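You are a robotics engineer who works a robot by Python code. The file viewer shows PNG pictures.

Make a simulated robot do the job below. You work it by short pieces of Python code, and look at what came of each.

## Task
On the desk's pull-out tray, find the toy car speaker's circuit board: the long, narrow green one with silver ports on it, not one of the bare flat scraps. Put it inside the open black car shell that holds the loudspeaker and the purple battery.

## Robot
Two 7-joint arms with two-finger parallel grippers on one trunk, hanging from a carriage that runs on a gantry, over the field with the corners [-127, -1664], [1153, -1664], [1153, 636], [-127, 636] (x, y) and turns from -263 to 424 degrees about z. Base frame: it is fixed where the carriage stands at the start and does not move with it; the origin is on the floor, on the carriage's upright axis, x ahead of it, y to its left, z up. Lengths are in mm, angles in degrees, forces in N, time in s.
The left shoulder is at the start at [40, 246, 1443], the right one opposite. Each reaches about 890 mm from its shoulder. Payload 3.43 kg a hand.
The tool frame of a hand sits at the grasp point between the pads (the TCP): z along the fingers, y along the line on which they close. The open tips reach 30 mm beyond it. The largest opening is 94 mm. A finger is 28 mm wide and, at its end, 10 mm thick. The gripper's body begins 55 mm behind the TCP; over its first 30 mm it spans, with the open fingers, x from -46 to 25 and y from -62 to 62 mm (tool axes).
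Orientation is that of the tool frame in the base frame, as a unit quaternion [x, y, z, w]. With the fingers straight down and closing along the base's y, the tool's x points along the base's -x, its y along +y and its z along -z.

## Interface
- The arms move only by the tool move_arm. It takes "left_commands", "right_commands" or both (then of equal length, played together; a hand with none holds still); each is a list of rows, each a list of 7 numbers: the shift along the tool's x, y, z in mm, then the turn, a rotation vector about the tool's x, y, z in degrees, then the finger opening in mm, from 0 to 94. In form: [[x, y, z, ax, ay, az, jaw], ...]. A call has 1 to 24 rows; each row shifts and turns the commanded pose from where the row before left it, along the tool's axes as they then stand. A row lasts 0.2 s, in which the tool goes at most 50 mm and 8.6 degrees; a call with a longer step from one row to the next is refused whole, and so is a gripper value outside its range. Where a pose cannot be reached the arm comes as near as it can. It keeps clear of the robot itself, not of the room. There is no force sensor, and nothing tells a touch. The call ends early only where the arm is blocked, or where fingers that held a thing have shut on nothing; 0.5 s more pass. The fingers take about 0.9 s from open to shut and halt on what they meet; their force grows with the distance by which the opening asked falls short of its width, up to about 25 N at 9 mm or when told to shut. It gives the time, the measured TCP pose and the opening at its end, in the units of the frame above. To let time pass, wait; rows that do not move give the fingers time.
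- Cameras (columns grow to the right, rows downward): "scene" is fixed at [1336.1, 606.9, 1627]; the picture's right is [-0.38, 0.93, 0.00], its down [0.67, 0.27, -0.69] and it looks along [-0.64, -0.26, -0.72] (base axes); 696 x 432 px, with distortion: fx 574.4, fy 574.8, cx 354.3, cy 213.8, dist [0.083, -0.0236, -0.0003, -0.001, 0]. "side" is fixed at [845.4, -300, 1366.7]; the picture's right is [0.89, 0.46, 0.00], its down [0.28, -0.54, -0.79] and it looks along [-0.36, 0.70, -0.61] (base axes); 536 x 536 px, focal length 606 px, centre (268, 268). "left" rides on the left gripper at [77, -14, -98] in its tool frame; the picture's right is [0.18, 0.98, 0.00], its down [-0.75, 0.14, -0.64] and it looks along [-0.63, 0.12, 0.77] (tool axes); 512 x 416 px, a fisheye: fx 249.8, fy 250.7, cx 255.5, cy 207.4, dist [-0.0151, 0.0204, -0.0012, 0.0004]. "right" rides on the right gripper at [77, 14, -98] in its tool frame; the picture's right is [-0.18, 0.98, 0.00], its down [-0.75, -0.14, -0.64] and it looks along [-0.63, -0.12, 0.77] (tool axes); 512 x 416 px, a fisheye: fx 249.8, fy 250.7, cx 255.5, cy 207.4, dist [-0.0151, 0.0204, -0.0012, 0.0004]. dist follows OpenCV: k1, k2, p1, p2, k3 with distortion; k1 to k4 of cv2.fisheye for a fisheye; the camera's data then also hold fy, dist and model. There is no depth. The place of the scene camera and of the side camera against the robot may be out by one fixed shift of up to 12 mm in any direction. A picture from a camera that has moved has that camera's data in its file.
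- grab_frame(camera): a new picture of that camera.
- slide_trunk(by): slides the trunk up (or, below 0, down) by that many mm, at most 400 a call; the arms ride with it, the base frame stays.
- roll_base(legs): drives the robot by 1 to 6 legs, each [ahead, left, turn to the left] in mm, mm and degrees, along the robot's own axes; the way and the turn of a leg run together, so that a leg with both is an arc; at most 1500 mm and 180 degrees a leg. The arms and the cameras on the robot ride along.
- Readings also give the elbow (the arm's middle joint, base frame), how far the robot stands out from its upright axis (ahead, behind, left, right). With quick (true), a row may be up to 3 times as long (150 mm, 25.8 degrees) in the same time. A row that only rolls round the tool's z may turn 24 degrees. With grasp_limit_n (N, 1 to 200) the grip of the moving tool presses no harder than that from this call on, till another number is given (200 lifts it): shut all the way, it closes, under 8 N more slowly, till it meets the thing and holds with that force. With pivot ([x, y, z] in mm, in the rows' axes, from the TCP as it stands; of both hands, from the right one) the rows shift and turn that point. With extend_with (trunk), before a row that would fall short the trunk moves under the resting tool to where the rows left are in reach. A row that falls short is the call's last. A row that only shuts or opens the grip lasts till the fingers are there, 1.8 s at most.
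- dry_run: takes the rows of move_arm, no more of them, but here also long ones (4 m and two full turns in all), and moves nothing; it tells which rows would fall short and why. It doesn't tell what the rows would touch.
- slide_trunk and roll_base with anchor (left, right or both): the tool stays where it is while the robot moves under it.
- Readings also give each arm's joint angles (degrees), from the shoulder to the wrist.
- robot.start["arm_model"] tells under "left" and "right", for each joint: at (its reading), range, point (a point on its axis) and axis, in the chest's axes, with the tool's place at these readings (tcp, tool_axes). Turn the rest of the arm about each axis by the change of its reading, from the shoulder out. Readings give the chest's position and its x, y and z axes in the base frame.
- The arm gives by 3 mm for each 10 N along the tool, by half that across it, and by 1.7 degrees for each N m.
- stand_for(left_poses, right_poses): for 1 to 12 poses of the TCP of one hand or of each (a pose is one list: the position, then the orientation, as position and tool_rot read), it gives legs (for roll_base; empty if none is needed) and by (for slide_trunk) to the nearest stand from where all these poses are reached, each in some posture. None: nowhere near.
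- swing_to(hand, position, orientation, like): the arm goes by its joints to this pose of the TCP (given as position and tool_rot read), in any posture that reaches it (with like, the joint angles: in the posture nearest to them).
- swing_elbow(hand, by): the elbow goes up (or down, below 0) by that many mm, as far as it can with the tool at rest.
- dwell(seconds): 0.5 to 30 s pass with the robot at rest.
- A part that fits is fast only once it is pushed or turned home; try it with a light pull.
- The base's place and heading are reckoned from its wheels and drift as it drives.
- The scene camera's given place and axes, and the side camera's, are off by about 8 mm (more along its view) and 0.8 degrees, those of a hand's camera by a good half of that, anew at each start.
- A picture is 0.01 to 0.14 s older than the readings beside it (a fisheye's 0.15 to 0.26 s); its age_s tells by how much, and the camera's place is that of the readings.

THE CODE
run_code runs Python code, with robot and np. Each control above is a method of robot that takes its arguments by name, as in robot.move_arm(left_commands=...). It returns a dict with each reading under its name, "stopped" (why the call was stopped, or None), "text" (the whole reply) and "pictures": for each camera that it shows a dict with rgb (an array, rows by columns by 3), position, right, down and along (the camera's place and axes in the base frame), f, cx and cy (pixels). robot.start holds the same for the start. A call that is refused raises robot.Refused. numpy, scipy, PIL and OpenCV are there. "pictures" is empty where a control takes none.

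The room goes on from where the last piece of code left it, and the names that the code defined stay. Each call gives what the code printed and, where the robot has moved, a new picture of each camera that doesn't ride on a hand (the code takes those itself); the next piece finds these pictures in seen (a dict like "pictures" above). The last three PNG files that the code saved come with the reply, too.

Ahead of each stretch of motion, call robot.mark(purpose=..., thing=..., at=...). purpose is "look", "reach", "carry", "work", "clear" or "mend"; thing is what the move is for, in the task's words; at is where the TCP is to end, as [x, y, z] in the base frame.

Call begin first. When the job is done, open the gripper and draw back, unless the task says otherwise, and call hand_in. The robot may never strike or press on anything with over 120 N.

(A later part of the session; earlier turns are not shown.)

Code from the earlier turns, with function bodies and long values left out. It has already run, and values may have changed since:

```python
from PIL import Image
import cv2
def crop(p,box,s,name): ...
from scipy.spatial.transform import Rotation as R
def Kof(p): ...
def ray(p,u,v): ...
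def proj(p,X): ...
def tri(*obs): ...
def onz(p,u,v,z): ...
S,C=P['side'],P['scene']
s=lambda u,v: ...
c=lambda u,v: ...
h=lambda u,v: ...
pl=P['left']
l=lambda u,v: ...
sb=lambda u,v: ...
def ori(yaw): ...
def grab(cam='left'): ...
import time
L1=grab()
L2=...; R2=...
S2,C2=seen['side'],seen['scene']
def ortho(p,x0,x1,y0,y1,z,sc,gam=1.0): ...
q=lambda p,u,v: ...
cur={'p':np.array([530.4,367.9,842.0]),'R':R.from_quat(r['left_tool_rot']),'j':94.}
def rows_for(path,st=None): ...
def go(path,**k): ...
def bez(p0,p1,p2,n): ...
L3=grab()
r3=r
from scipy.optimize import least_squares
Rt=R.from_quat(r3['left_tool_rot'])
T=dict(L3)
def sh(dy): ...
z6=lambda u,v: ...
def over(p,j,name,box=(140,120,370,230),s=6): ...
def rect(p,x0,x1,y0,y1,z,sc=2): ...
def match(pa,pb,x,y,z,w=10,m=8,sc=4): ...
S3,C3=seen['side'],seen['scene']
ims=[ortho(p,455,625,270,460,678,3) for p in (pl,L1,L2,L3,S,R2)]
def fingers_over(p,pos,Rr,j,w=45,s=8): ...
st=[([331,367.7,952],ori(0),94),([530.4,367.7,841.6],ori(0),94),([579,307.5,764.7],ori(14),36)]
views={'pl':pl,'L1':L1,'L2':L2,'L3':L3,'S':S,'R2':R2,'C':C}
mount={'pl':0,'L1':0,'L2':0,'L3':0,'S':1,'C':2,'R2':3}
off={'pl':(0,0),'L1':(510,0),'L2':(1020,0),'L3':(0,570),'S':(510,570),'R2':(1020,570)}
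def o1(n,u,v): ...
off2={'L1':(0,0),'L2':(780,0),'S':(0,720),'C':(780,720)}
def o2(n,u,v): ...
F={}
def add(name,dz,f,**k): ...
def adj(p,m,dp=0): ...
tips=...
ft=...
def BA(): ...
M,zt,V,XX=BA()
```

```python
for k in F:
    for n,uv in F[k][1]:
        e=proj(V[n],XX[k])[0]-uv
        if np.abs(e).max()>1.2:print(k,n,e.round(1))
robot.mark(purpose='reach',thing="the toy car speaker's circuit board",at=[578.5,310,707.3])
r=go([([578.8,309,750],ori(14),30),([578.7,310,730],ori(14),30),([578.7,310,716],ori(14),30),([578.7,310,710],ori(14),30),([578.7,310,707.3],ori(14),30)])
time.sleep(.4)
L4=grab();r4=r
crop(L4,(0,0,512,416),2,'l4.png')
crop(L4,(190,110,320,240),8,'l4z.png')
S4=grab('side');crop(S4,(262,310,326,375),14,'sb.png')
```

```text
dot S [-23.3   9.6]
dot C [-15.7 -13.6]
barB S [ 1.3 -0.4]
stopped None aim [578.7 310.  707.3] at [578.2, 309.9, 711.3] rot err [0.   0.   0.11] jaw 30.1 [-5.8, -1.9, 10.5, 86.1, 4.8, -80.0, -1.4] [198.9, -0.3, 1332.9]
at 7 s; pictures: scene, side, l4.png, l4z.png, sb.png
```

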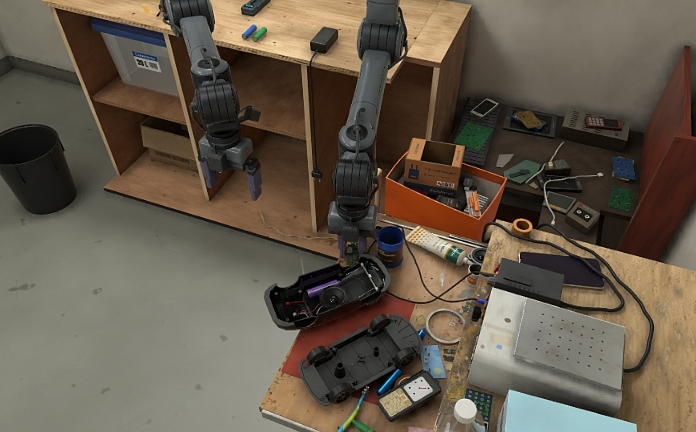

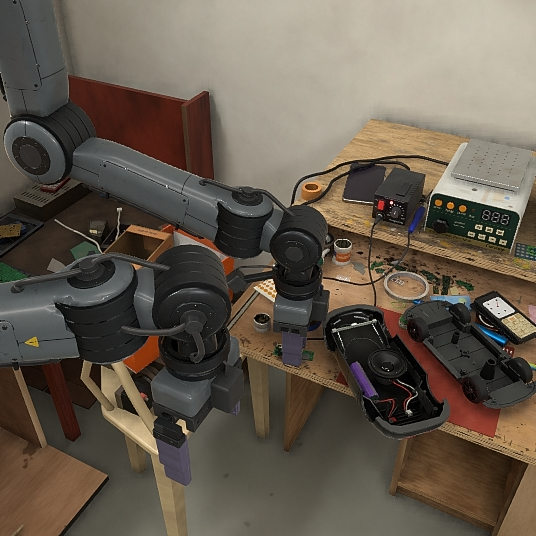

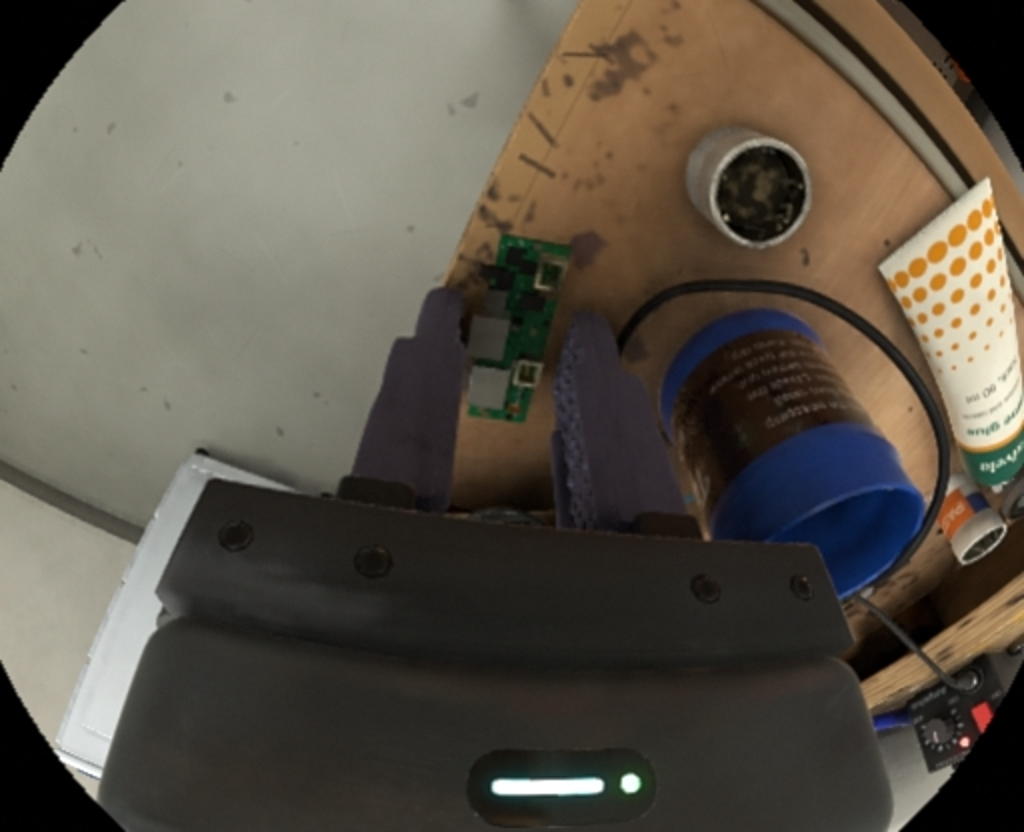

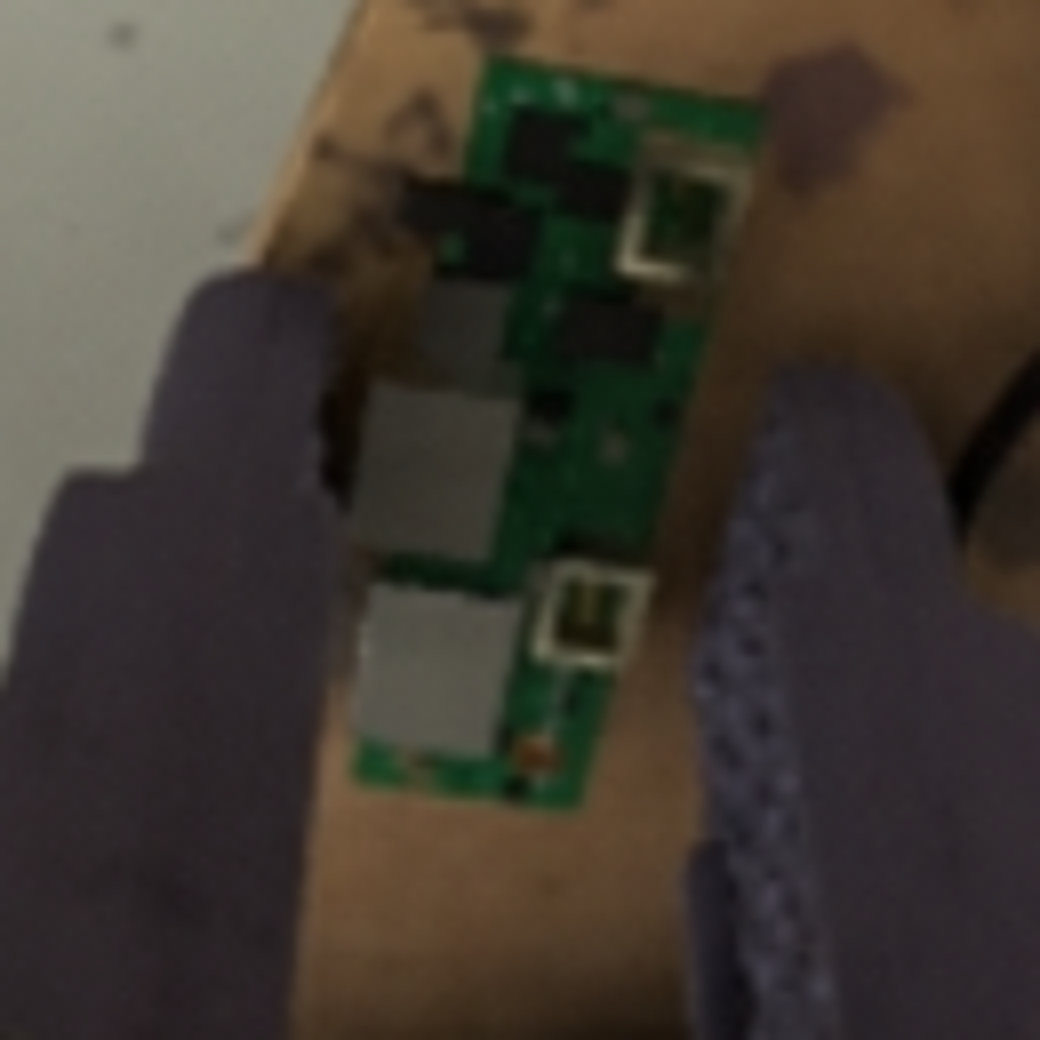

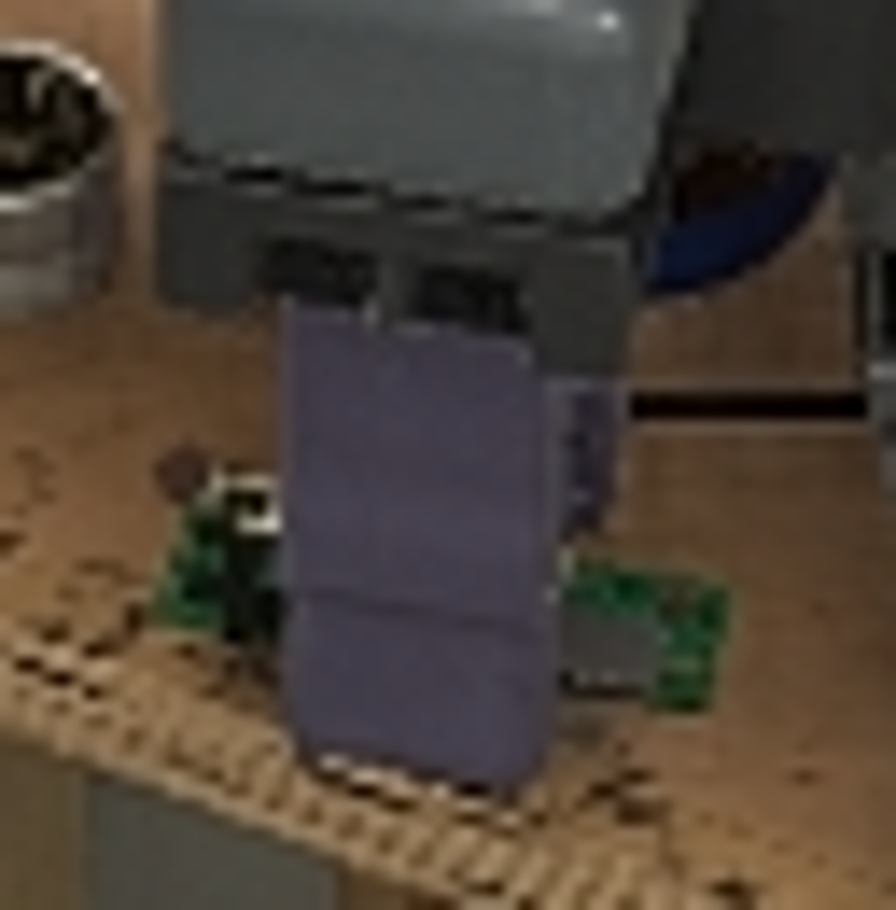

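```python
am=robot.start['arm_model']['left']
def fk(r):
    p=np.array(am['tcp']);A=np.array(am['tool_axes']).T
    for i in range(6,-1,-1):
        Q=R.from_rotvec(np.array(am['axis'][i])/np.linalg.norm(am['axis'][i])*(r['left_joint angles'][i]-am['at'][i]),degrees=True)
        p=Q.apply(p-am['point'][i])+am['point'][i];A=Q.as_matrix()@A
    return (p+r['chest position']).round(1)
print(fk(robot.start),fk(r3),fk(r4),L4['position']-ori(14).apply([77,-14,-98]),L3['position']-ori(14).apply([77,-14,-98]))
F['dot'][1]=F['dot'][1][:3]
views['L4']=L4;mount['L4']=0
z8=lambda u,v:np.array([190+u/8-.5,110+v/8-.5])
for k,uv in dict(BR=(353,782),TR=(577,810),BL=(485,55),purple=(828,112),conn1=(682,222),conn2=(590,613)).items():F[k][1].append(('L4',z8(*uv)))
F['mark'][1].append(('L4',np.array(q(0,806,255)[1:])))
for nm,(x,y) in [('stA',(495,302)),('stB',(526,296))]:
    X,v=match(L3,L4,x,y,678,m=7);print(X,v);F[nm][1].append(('L4',proj(L4,X)[0]))
M,zt,V,XX=BA()
```

```text
[330.5 366.7 952.5] [578.4 307.1 764.6] [578.4 310.3 709.5] [577.42586438 309.91212613 711.3       ] [577.62586438 307.61212613 765.5       ]
[493.25 303.5  678.  ] 0.9848847389221191
[525. 297. 678.] 0.9343183636665344
rms 0.56862989350114 tray 678.3189457826411 0.9807260653249517 gap 0.8074804303365003 odo [ 2.01290616 -0.28781916  0.        ]
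[[-1.9  -0.32  3.75  0.14  0.45  0.17]
 [-1.23  5.09  5.32 -0.09  0.25  0.13]
 [ 2.68 -5.02  2.32  0.41  0.51  0.25]
 [ 0.64 -1.88 -4.76  0.02  0.16 -0.16]] {'pl': array([0.1, 0.3, 0.3]), 'L1': array([-1.9,  0.3,  0.1]), 'L2': array([ 0. , -0.2, -0.5]), 'L3': array([ 0.2, -0.1,  1.3]), 'R2': array([-0.2,  0.1,  0.1]), 'L4': array([ 1.1, -0.3, -1. ])}
purple [544.  315.7 678.3]
tri [566.2 346.1 678.3]
dot [552.  441.5 678.3]
mark [512.6 375.8 678.3]
BR [610.3 308.1 679.5]
TR [605.7 326.2 679.7]
BL [549.9 293.  679.2]
stA [496.8 302.2 678.3]
stB [527.5 296.1 678.3]
conn1 [553.6 309.1 684.2]
conn2 [584.5 317.3 684.3]
barA [626.7 349.3 717.6]
barB [676.  397.8 717.3]
barM [649.6 374.  718.1]
wconn [772.4 266.1 694. ]
boss1 [658.1 314.4 706.2]
boss2 [709.3 365.3 704.2]
spk [720.9 324.  711.2]
boss3 [804.8 267.  719.7]
boss4 [727.2 256.  703.2]
at 7 s; pictures: none, as the robot has not moved
```

```python
robot.mark(purpose='reach',thing="the toy car speaker's circuit board",at=[578.8,309.5,709.8])
r=go([([578.8,309.5,709.8],ori(14),26),([578.8,309.5,709.8],ori(14),0)],grasp_limit_n=14)
time.sleep(.4)
L5=grab();r5=r;print(fk(r),L5['position']-ori(14).apply([77,-14,-98]))
crop(L5,(190,110,320,240),8,'l5z.png')
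S5=grab('side');crop(S5,(262,310,326,375),14,'sb.png')
```

```text
stopped None aim [578.8 309.5 709.8] at [578.5, 309.6, 711.3] rot err [0.   0.   0.11] jaw 22.3 [-5.8, -1.9, 10.4, 86.1, 4.8, -80.0, -1.3] [199.0, -0.2, 1332.7]
[578.6 309.7 709.3] [577.82586438 309.51212613 711.3       ]
at 8 s; pictures: scene, side, l5z.png, sb.png
```

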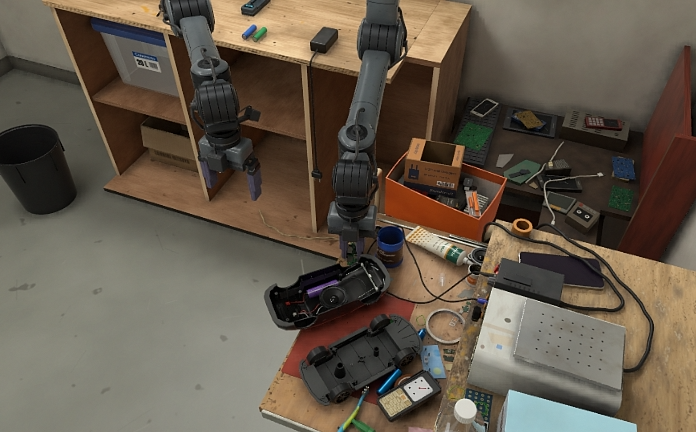

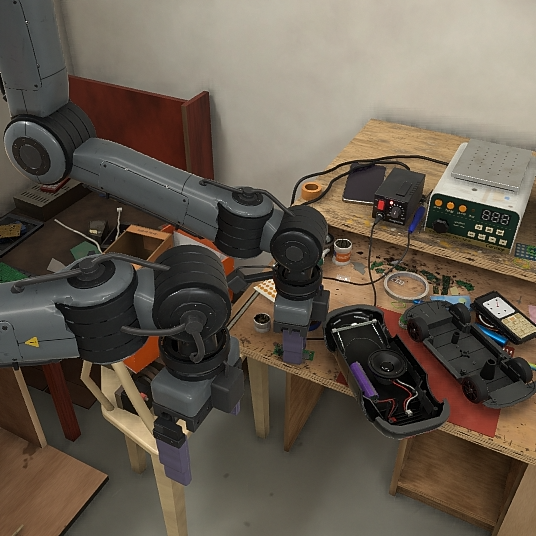

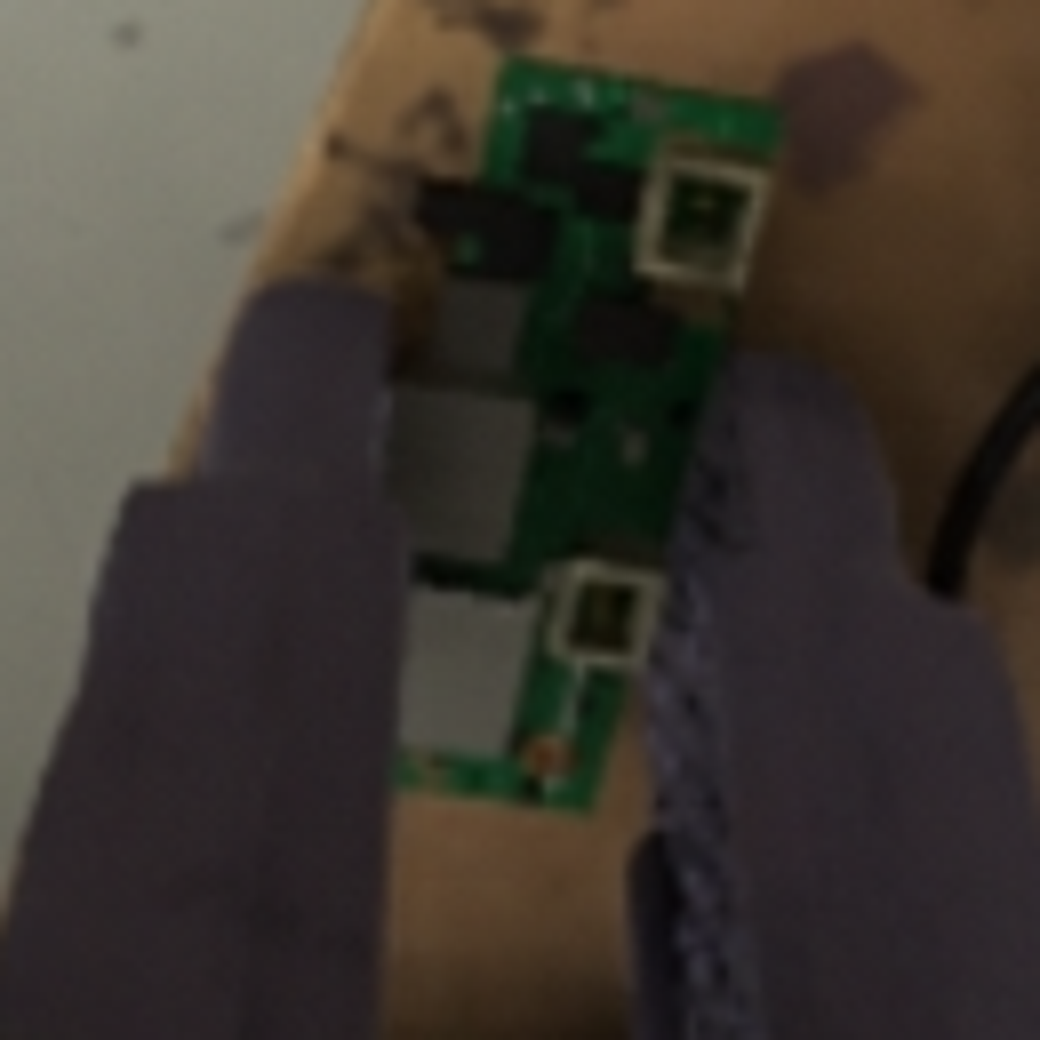

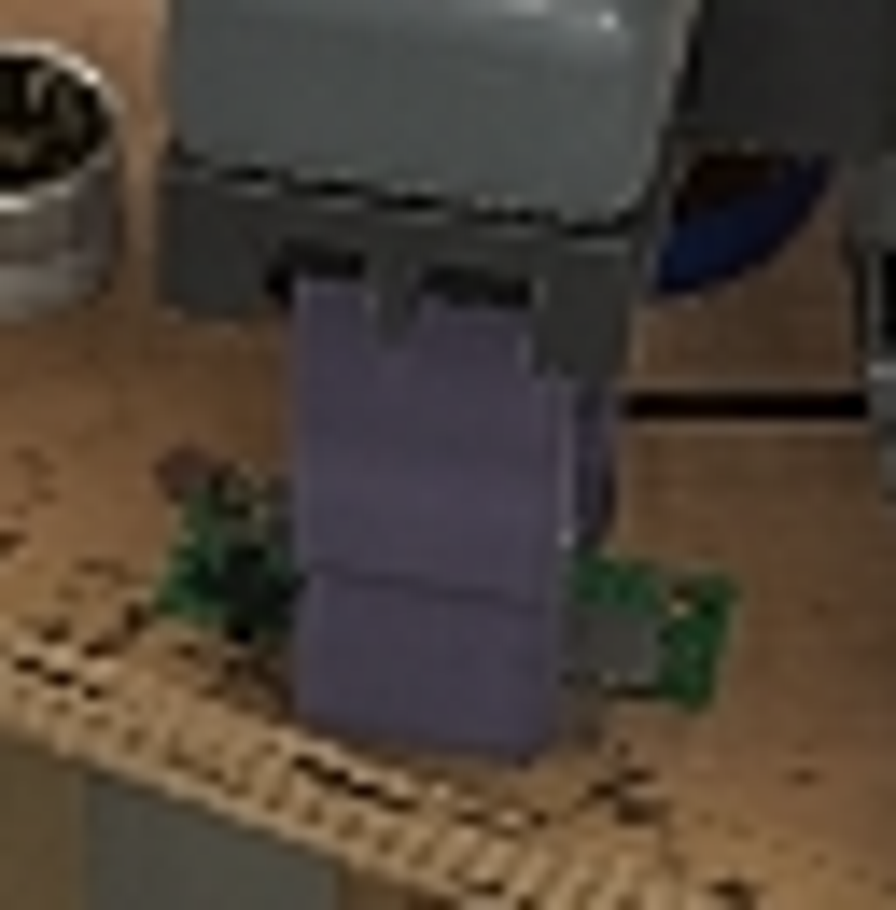

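```python
robot.mark(purpose='carry',thing="the toy car speaker's circuit board",at=[672.5,352.2,727])
path=[([578.8,309,717],ori(14),0),([578.5,307.5,738],ori(14),0),([579,307,765],ori(14),0),([586,309,788],ori(17),0),([605,318,801],ori(24),0),([632,332,804],ori(32),0),([657,345,800],ori(39.5),0),([669,350.5,792],ori(43.5),0),([672.5,352.2,782],ori(44.6),0)]
print(robot.dry_run(left_commands=rows_for(path))['text'])
r=go(path)
time.sleep(.4)
L6=grab();r6=r;print(fk(r),L6['position']-ori(44.6).apply([77,-14,-98]))
def cropg(p,box,s,name,g=.55):
    pp=dict(p);pp['rgb']=(255*(np.asarray(p['rgb'])/255.)**g);crop(pp,box,s,name)
crop(L6,(0,0,512,416),2,'l6.png')
cropg(L6,(160,60,370,250),6,'l6z.png')
```

```text
every row is in reach
stopped None aim [672.5 352.2 782. ] at [673.5, 351.2, 779.5] rot err [-0.13 -0.3   0.4 ] jaw 22.3 [9.7, 1.8, 10.3, 79.5, 17.2, -89.1, 16.6] [198.9, -0.4, 1332.7]
[674.  350.7 779.1] [673.2958628  351.53414972 779.        ]
at 10 s; pictures: scene, side, l6.png, l6z.png
```

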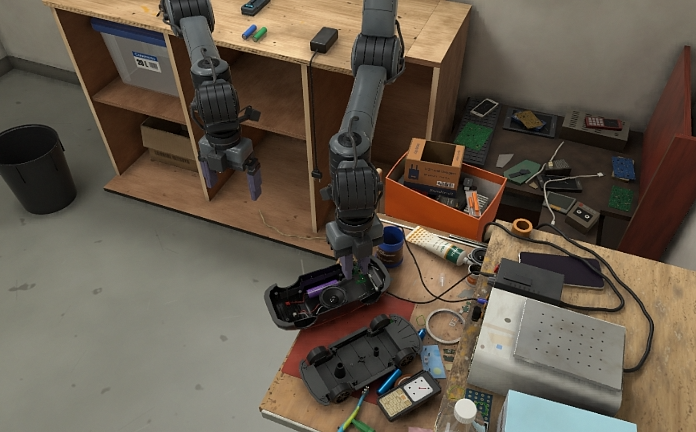

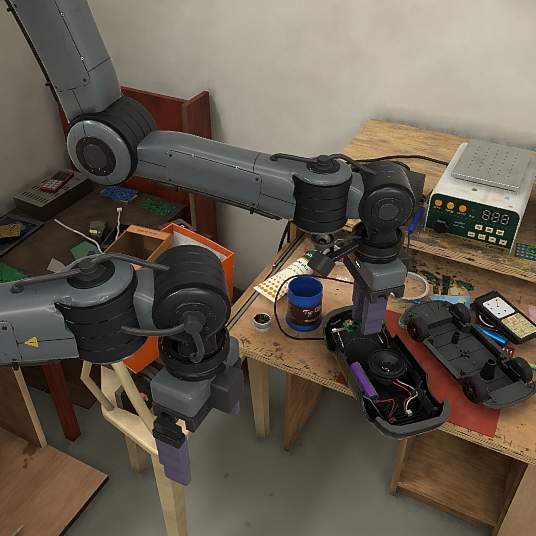

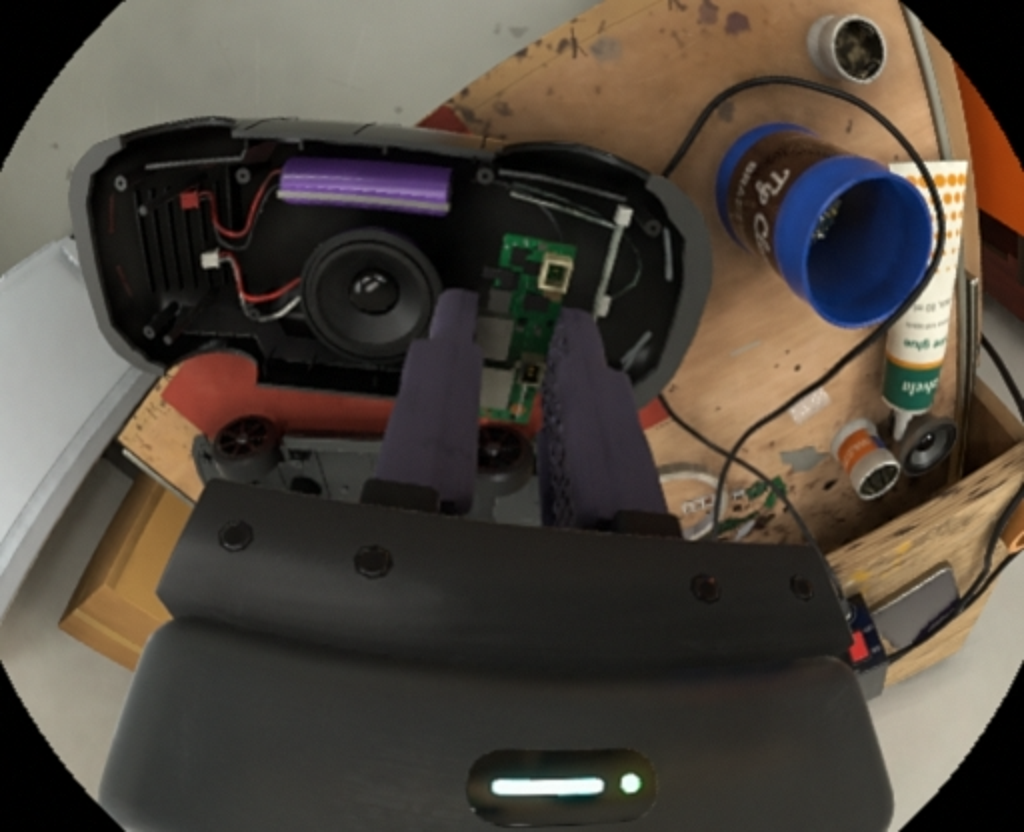

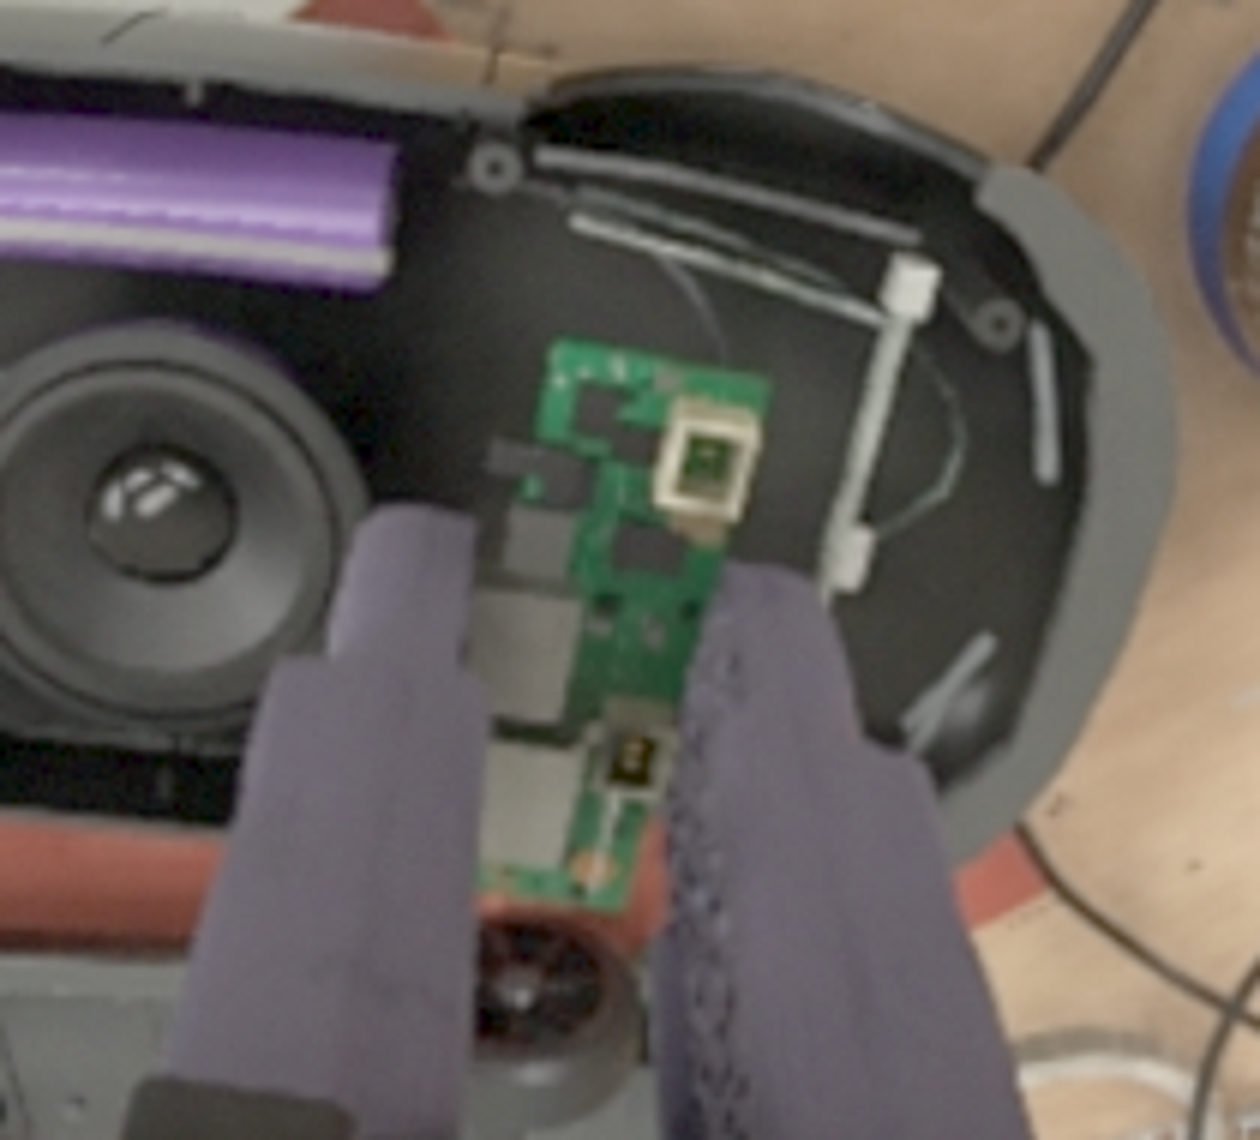

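```python
views['L6']=L6;mount['L6']=0
y6=lambda u,v:np.array([160+u/6-.5,60+v/6-.5])
for k,uv in dict(barA=(912,282),barM=(848,557),boss1=(494,167)).items():F[k][1].append(('L6',y6(*uv)))
for k,uv in dict(wconn=(210,260),boss3=(149,331),boss4=(243,175),purple=(738,22)).items():F[k][1].append(('L6',np.array(q(0,*uv)[1:])))
M,zt,V,XX=BA()
O=(XX['barA']+XX['barB'])/2;O[2]=0
eb=XX['barB']-XX['barA']+XX['boss2']-XX['boss1'];eb[2]=0;eb/=np.linalg.norm(eb);ea=np.array([eb[1],-eb[0],0])
print(O,np.degrees(np.arctan2(eb[1],eb[0])))
sc_=lambda X:np.array([(X-O)@ea,(X-O)@eb,X[2]]).round(1)
for k in XX:print(k,sc_(XX[k]))
def orthoS(p,z,a0=-20,a1=80,b0=-55,b1=55,sc=5,gam=.5):
    A,B=np.meshgrid(np.arange(a0,a1,1/sc),np.arange(b1,b0,-1/sc))
    uv=proj(p,O+A.reshape(-1,1)*ea+B.reshape(-1,1)*eb+[0,0,z]).astype(np.float32)
    im=cv2.remap(np.asarray(p['rgb'],np.uint8),uv[:,0].reshape(A.shape),uv[:,1].reshape(A.shape),cv2.INTER_CUBIC)
    im=(255*(im/255.)**gam).astype(np.uint8)
    for a in range(a0,a1,10):
        cv2.putText(im,str(a),(int((a-a0)*sc)-8,12),0,.4,(255,255,0),1)
        for b in range(-50,b1,10):
            cv2.drawMarker(im,(int((a-a0)*sc),int((b1-b)*sc)),(0,255,255),0,3,1);cv2.putText(im,str(b),(0,int((b1-b)*sc)+4),0,.4,(255,255,0),1)
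    return im
for z in (695,712):
    ims=[orthoS(V[n],z) for n in('L1','L2','L3','L6','S','C')]
    Image.fromarray(np.vstack([np.hstack(ims[:3]),np.hstack(ims[3:])])).save(f'o{z}.png')
```

```text
rms 0.574083223933445 tray 677.9165355188592 0.9006212914112628 gap 0.9544536076858037 odo [ 2.01377058 -0.44557666  0.        ]
[[-2.02  0.01  3.2   0.23  0.51  0.2 ]
 [-0.7   4.28  4.57 -0.14  0.21  0.13]
 [ 3.45 -3.91  1.92  0.45  0.47  0.14]
 [ 0.39 -2.02 -4.83  0.03  0.16 -0.17]] {'pl': array([0.2, 0.4, 0.4]), 'L1': array([-1.5,  0.3,  0. ]), 'L2': array([ 0.1, -0.1, -0.7]), 'L3': array([ 0.3, -0. ,  0.8]), 'R2': array([-0.2,  0.1,  0.1]), 'L4': array([ 1.1, -0.2, -1.7]), 'L6': array([-0.3, -0.2,  0.5])}
purple [543.9 315.8 677.9]
tri [566.  346.3 677.9]
dot [551.8 441.9 677.9]
mark [512.4 376.1 677.9]
BR [610.2 308.2 679. ]
TR [605.6 326.3 679.2]
BL [549.7 293.1 678.8]
stA [496.5 302.3 677.9]
stB [527.3 296.1 677.9]
conn1 [553.4 309.2 683.8]
conn2 [584.4 317.4 683.9]
barA [626.7 349.1 717.1]
barB [676.  398.1 716.9]
barM [649.8 374.2 717.7]
wconn [772.7 267.2 693.2]
boss1 [658.5 314.5 705.5]
boss2 [709.3 365.5 703.9]
spk [721.  324.3 710.7]
boss3 [804.8 267.8 718.6]
boss4 [727.2 256.2 702.6]
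[651.35814036 373.59314662   0.        ] 44.97468992434385
purple [ -35.1 -116.9  677.9]
tri [-41.  -79.7 677.9]
dot [-118.6  -22.1  677.9]
mark [-100.   -96.6  677.9]
BR [ 17.2 -75.4 679. ]
TR [  1.1 -65.8 679.2]
BL [ -14.9 -128.8  678.8]
stA [ -59.  -159.9  677.9]
stB [ -32.9 -142.5  677.9]
conn1 [ -23.7 -114.8  683.8]
conn2 [ -7.5 -87.1 683.9]
barA [-1.000e-01 -3.480e+01  7.171e+02]
barB [1.000e-01 3.480e+01 7.169e+02]
barM [-1.600e+00 -7.000e-01  7.177e+02]
wconn [161.   10.7 693.2]
boss1 [ 46.8 -36.7 705.5]
boss2 [ 46.7  35.3 703.9]
spk [ 84.1  14.4 710.7]
boss3 [183.3  33.8 718.6]
boss4 [136.7 -29.3 702.6]
at 10 s; pictures: o695.png, o712.png
```

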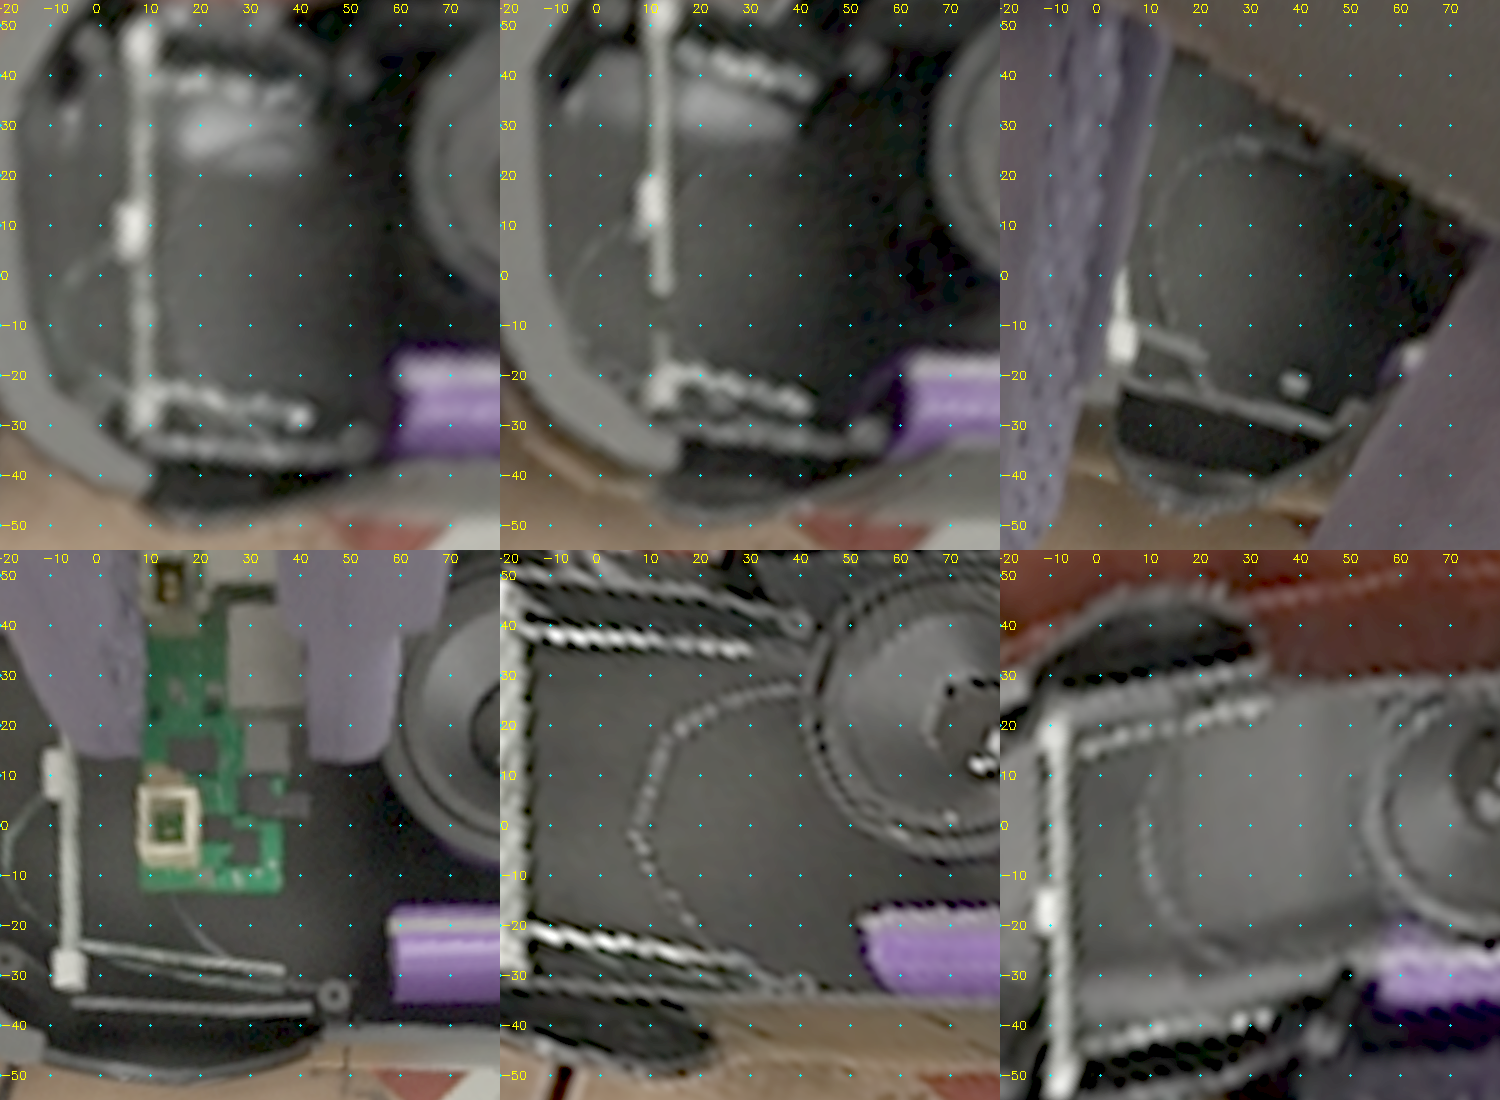

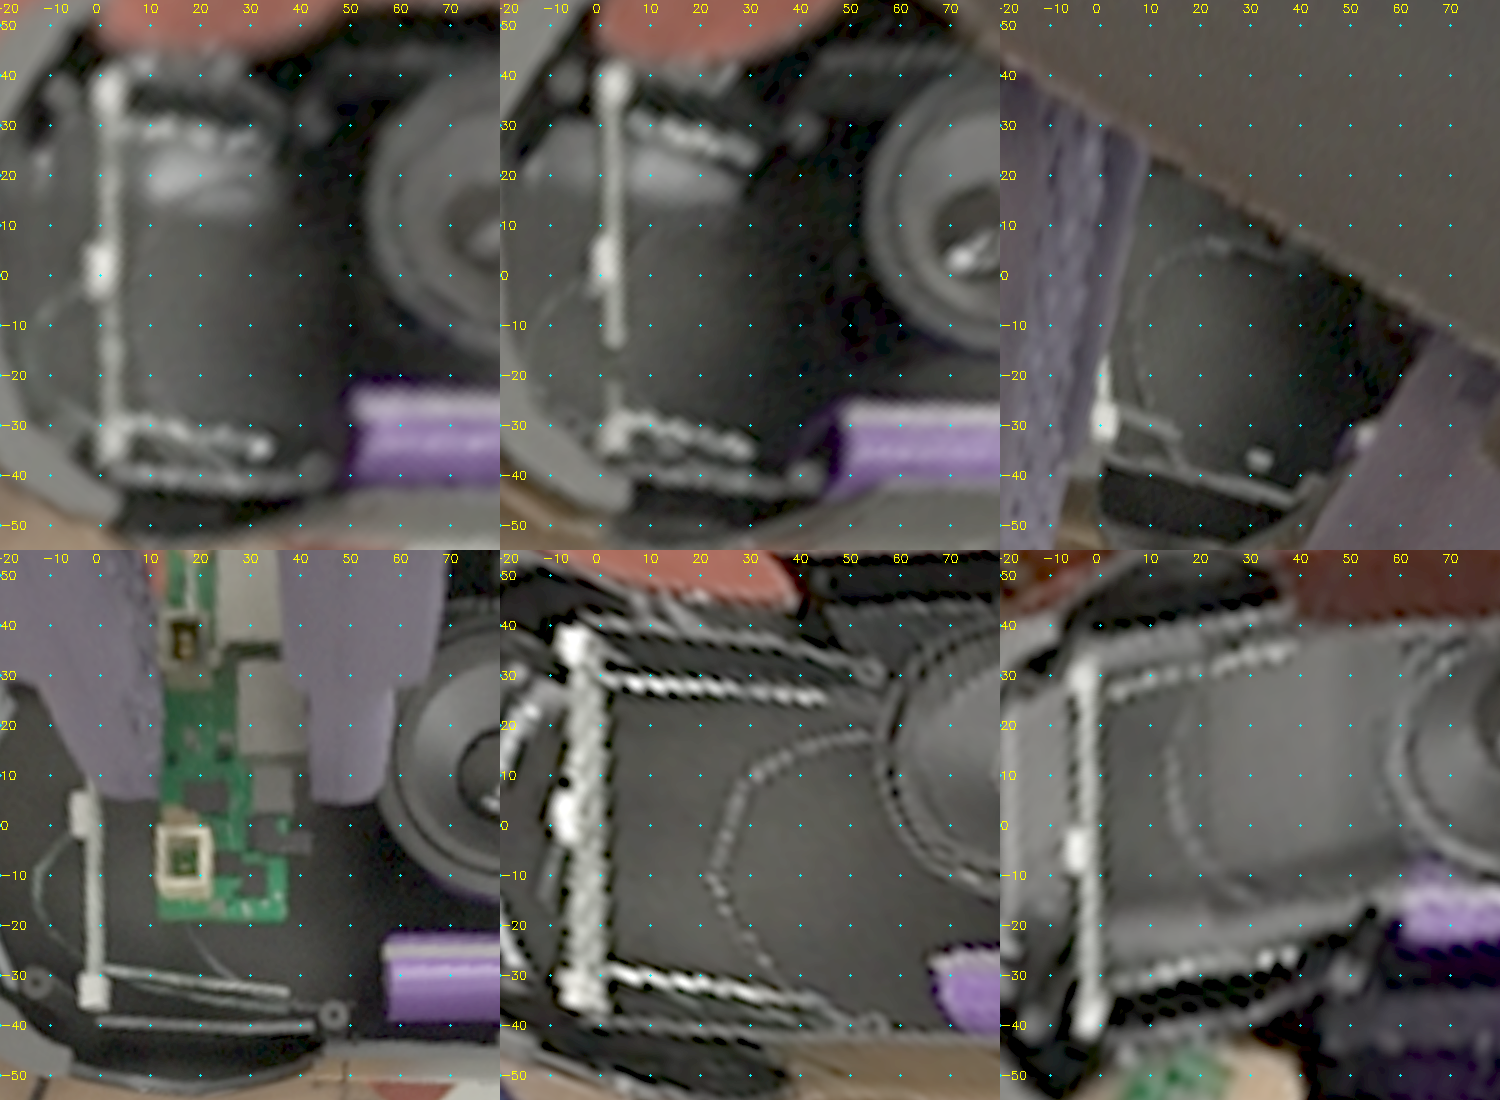

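```python
cur.update(p=np.array([673.5,351.2,779.4]),R=R.from_quat(r6['left_tool_rot']))
robot.mark(purpose='carry',thing="the toy car speaker's circuit board",at=[673.6,351.6,734])
r=go([([673.6,351.6,768],ori(44.9),0),([673.6,351.6,753],ori(44.9),0),([673.6,351.6,744],ori(44.9),0),([673.6,351.6,740],ori(44.9),0)])
time.sleep(.4)
L7=grab();r7=r;print(fk(r),L7['position']-R.from_quat(r['left_tool_rot']).apply([77,-14,-98]))
cropg(L7,(160,80,370,270),6,'l7z.png')
S7=grab('side');cropg(S7,(310,295,460,445),7,'ss.png',.7)
def shift(pa,pb,u,v,w=7,m=4,s=8):
    f=lambda p,k:cv2.resize(np.asarray(p['rgb'],np.uint8)[v-k:v+k,u-k:u+k],None,fx=s,fy=s,interpolation=cv2.INTER_CUBIC)
    _,val,_,loc=cv2.minMaxLoc(cv2.matchTemplate(f(pb,w+m),f(pa,w),cv2.TM_CCOEFF_NORMED));return loc[0]/s-m,loc[1]/s-m,round(val,2)
def check(Sn,Ln):
    print('shell',[shift(S,Sn,*a) for a in[(409,413),(393,420),(445,403),(400,436)]],'ref',shift(S,Sn,480,430))
    print('board',[shift(L6,Ln,*a) for a in[(256,122),(278,136),(257,205)]])
check(S7,L7)
```

```text
stopped None aim [673.6 351.6 740. ] at [673.6, 350.9, 742.4] rot err [ 0.02  0.26 -0.28] jaw 22.3 [11.2, 0.5, 12.8, 72.1, 16.3, -83.0, 16.4] [199.0, -0.2, 1332.8]
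[673.2 351.7 741.9] [672.86036282 351.05258107 742.45300834]
shell [(0.0, -0.125, 0.97), (0.0, -0.125, 0.98), (0.125, -0.125, 0.98), (-0.25, -0.25, 0.87)] ref (0.0, 0.0, 0.98)
board [(-0.375, 1.375, 0.7), (0.0, 0.0, 0.99), (0.125, -0.25, 0.93)]
at 11 s; pictures: scene, side, l7z.png, ss.png
```

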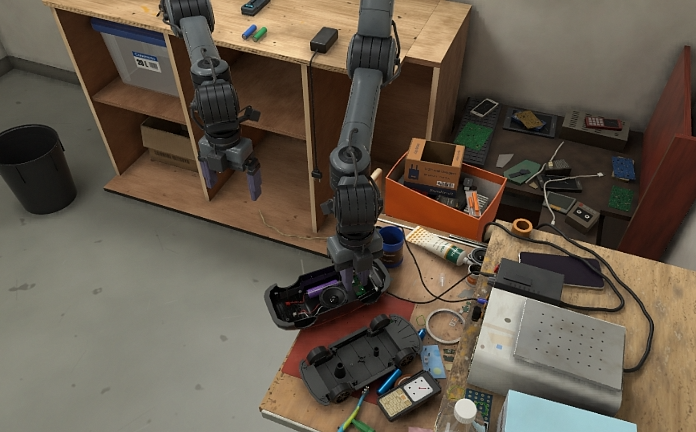

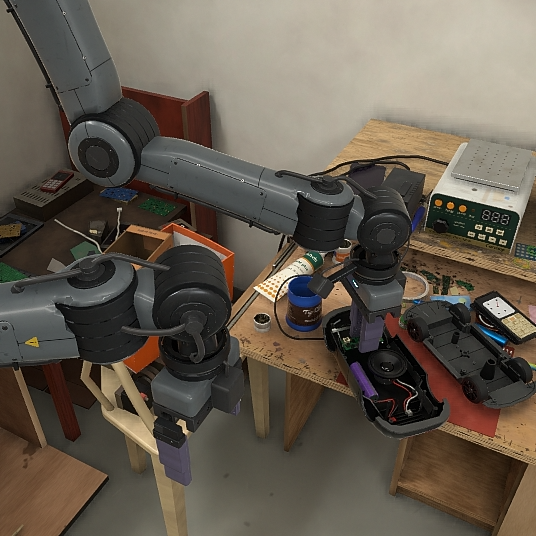

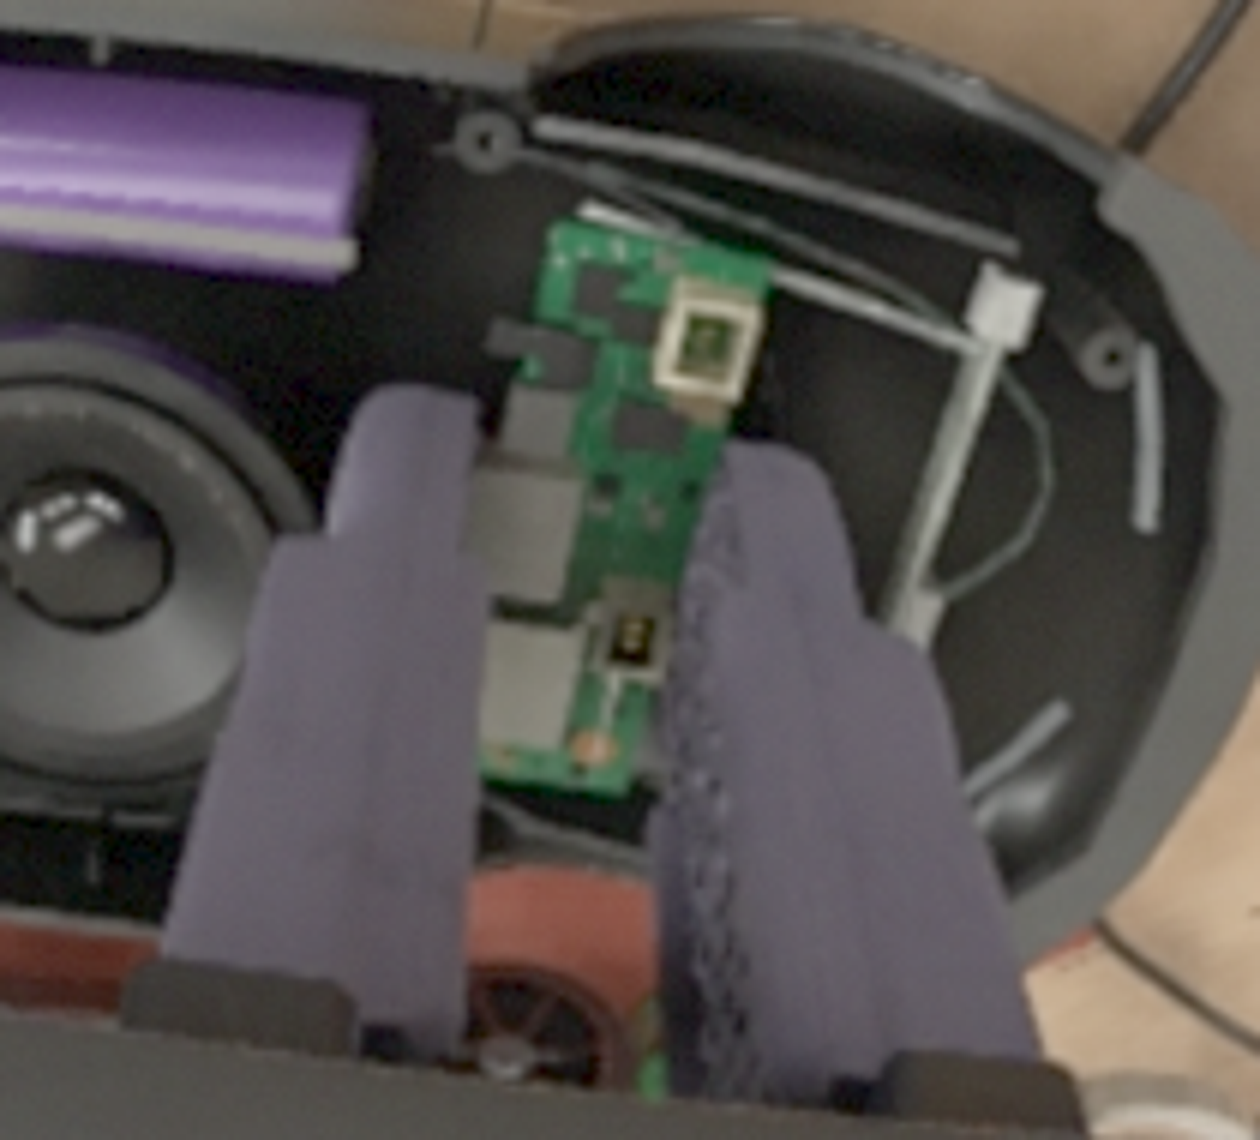

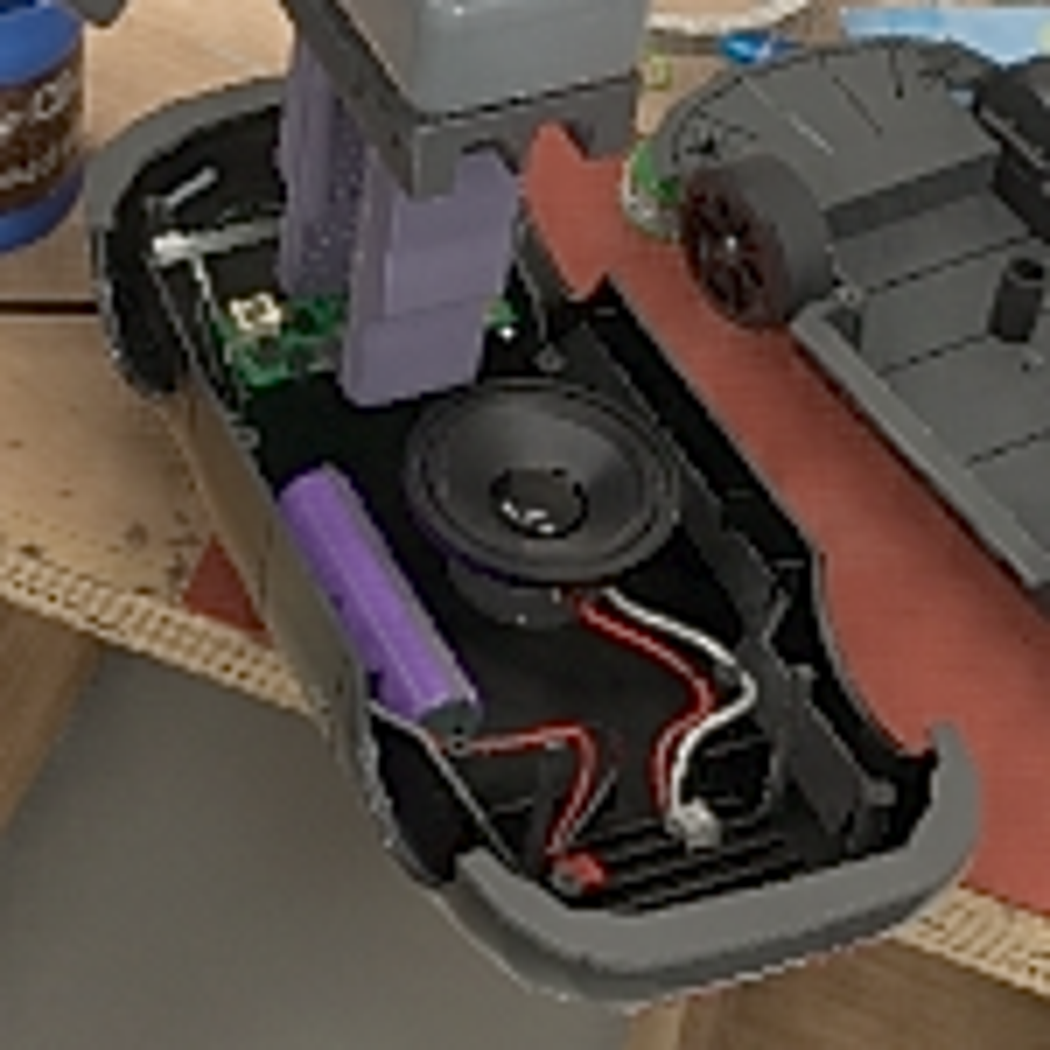

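```python
cur['p'][2]=742.4
r=go([([673.6,351.6,739],ori(44.9),0),([673.6,351.6,736.4],ori(44.9),0)])
time.sleep(.4)
L8=grab();r8=r;print(fk(r),L8['position']-R.from_quat(r['left_tool_rot']).apply([77,-14,-98]))
cropg(L8,(160,80,370,270),6,'l8z.png')
S8=grab('side');cropg(S8,(310,295,460,445),7,'ss.png',.7)
check(S8,L8)
```

```text
stopped None aim [673.6 351.6 736.4] at [672.5, 352.7, 737.6] rot err [-0.04  0.11 -0.38] jaw 22.3 [11.2, 0.5, 13.0, 71.5, 16.2, -82.2, 16.3] [198.9, 0.0, 1332.7]
[672.5 353.4 738.1] [672.14745564 353.49108388 739.06885433]
shell [(3.5, -1.0, 0.28), (-4.0, -0.875, 0.32), (-0.625, 2.625, 0.3), (1.0, -4.0, 0.28)] ref (0.0, 0.0, 0.98)
board [(0.0, 0.75, 0.86), (0.0, 0.0, 0.98), (0.125, -0.25, 0.93)]
at 12 s; pictures: scene, side, l8z.png, ss.png
```

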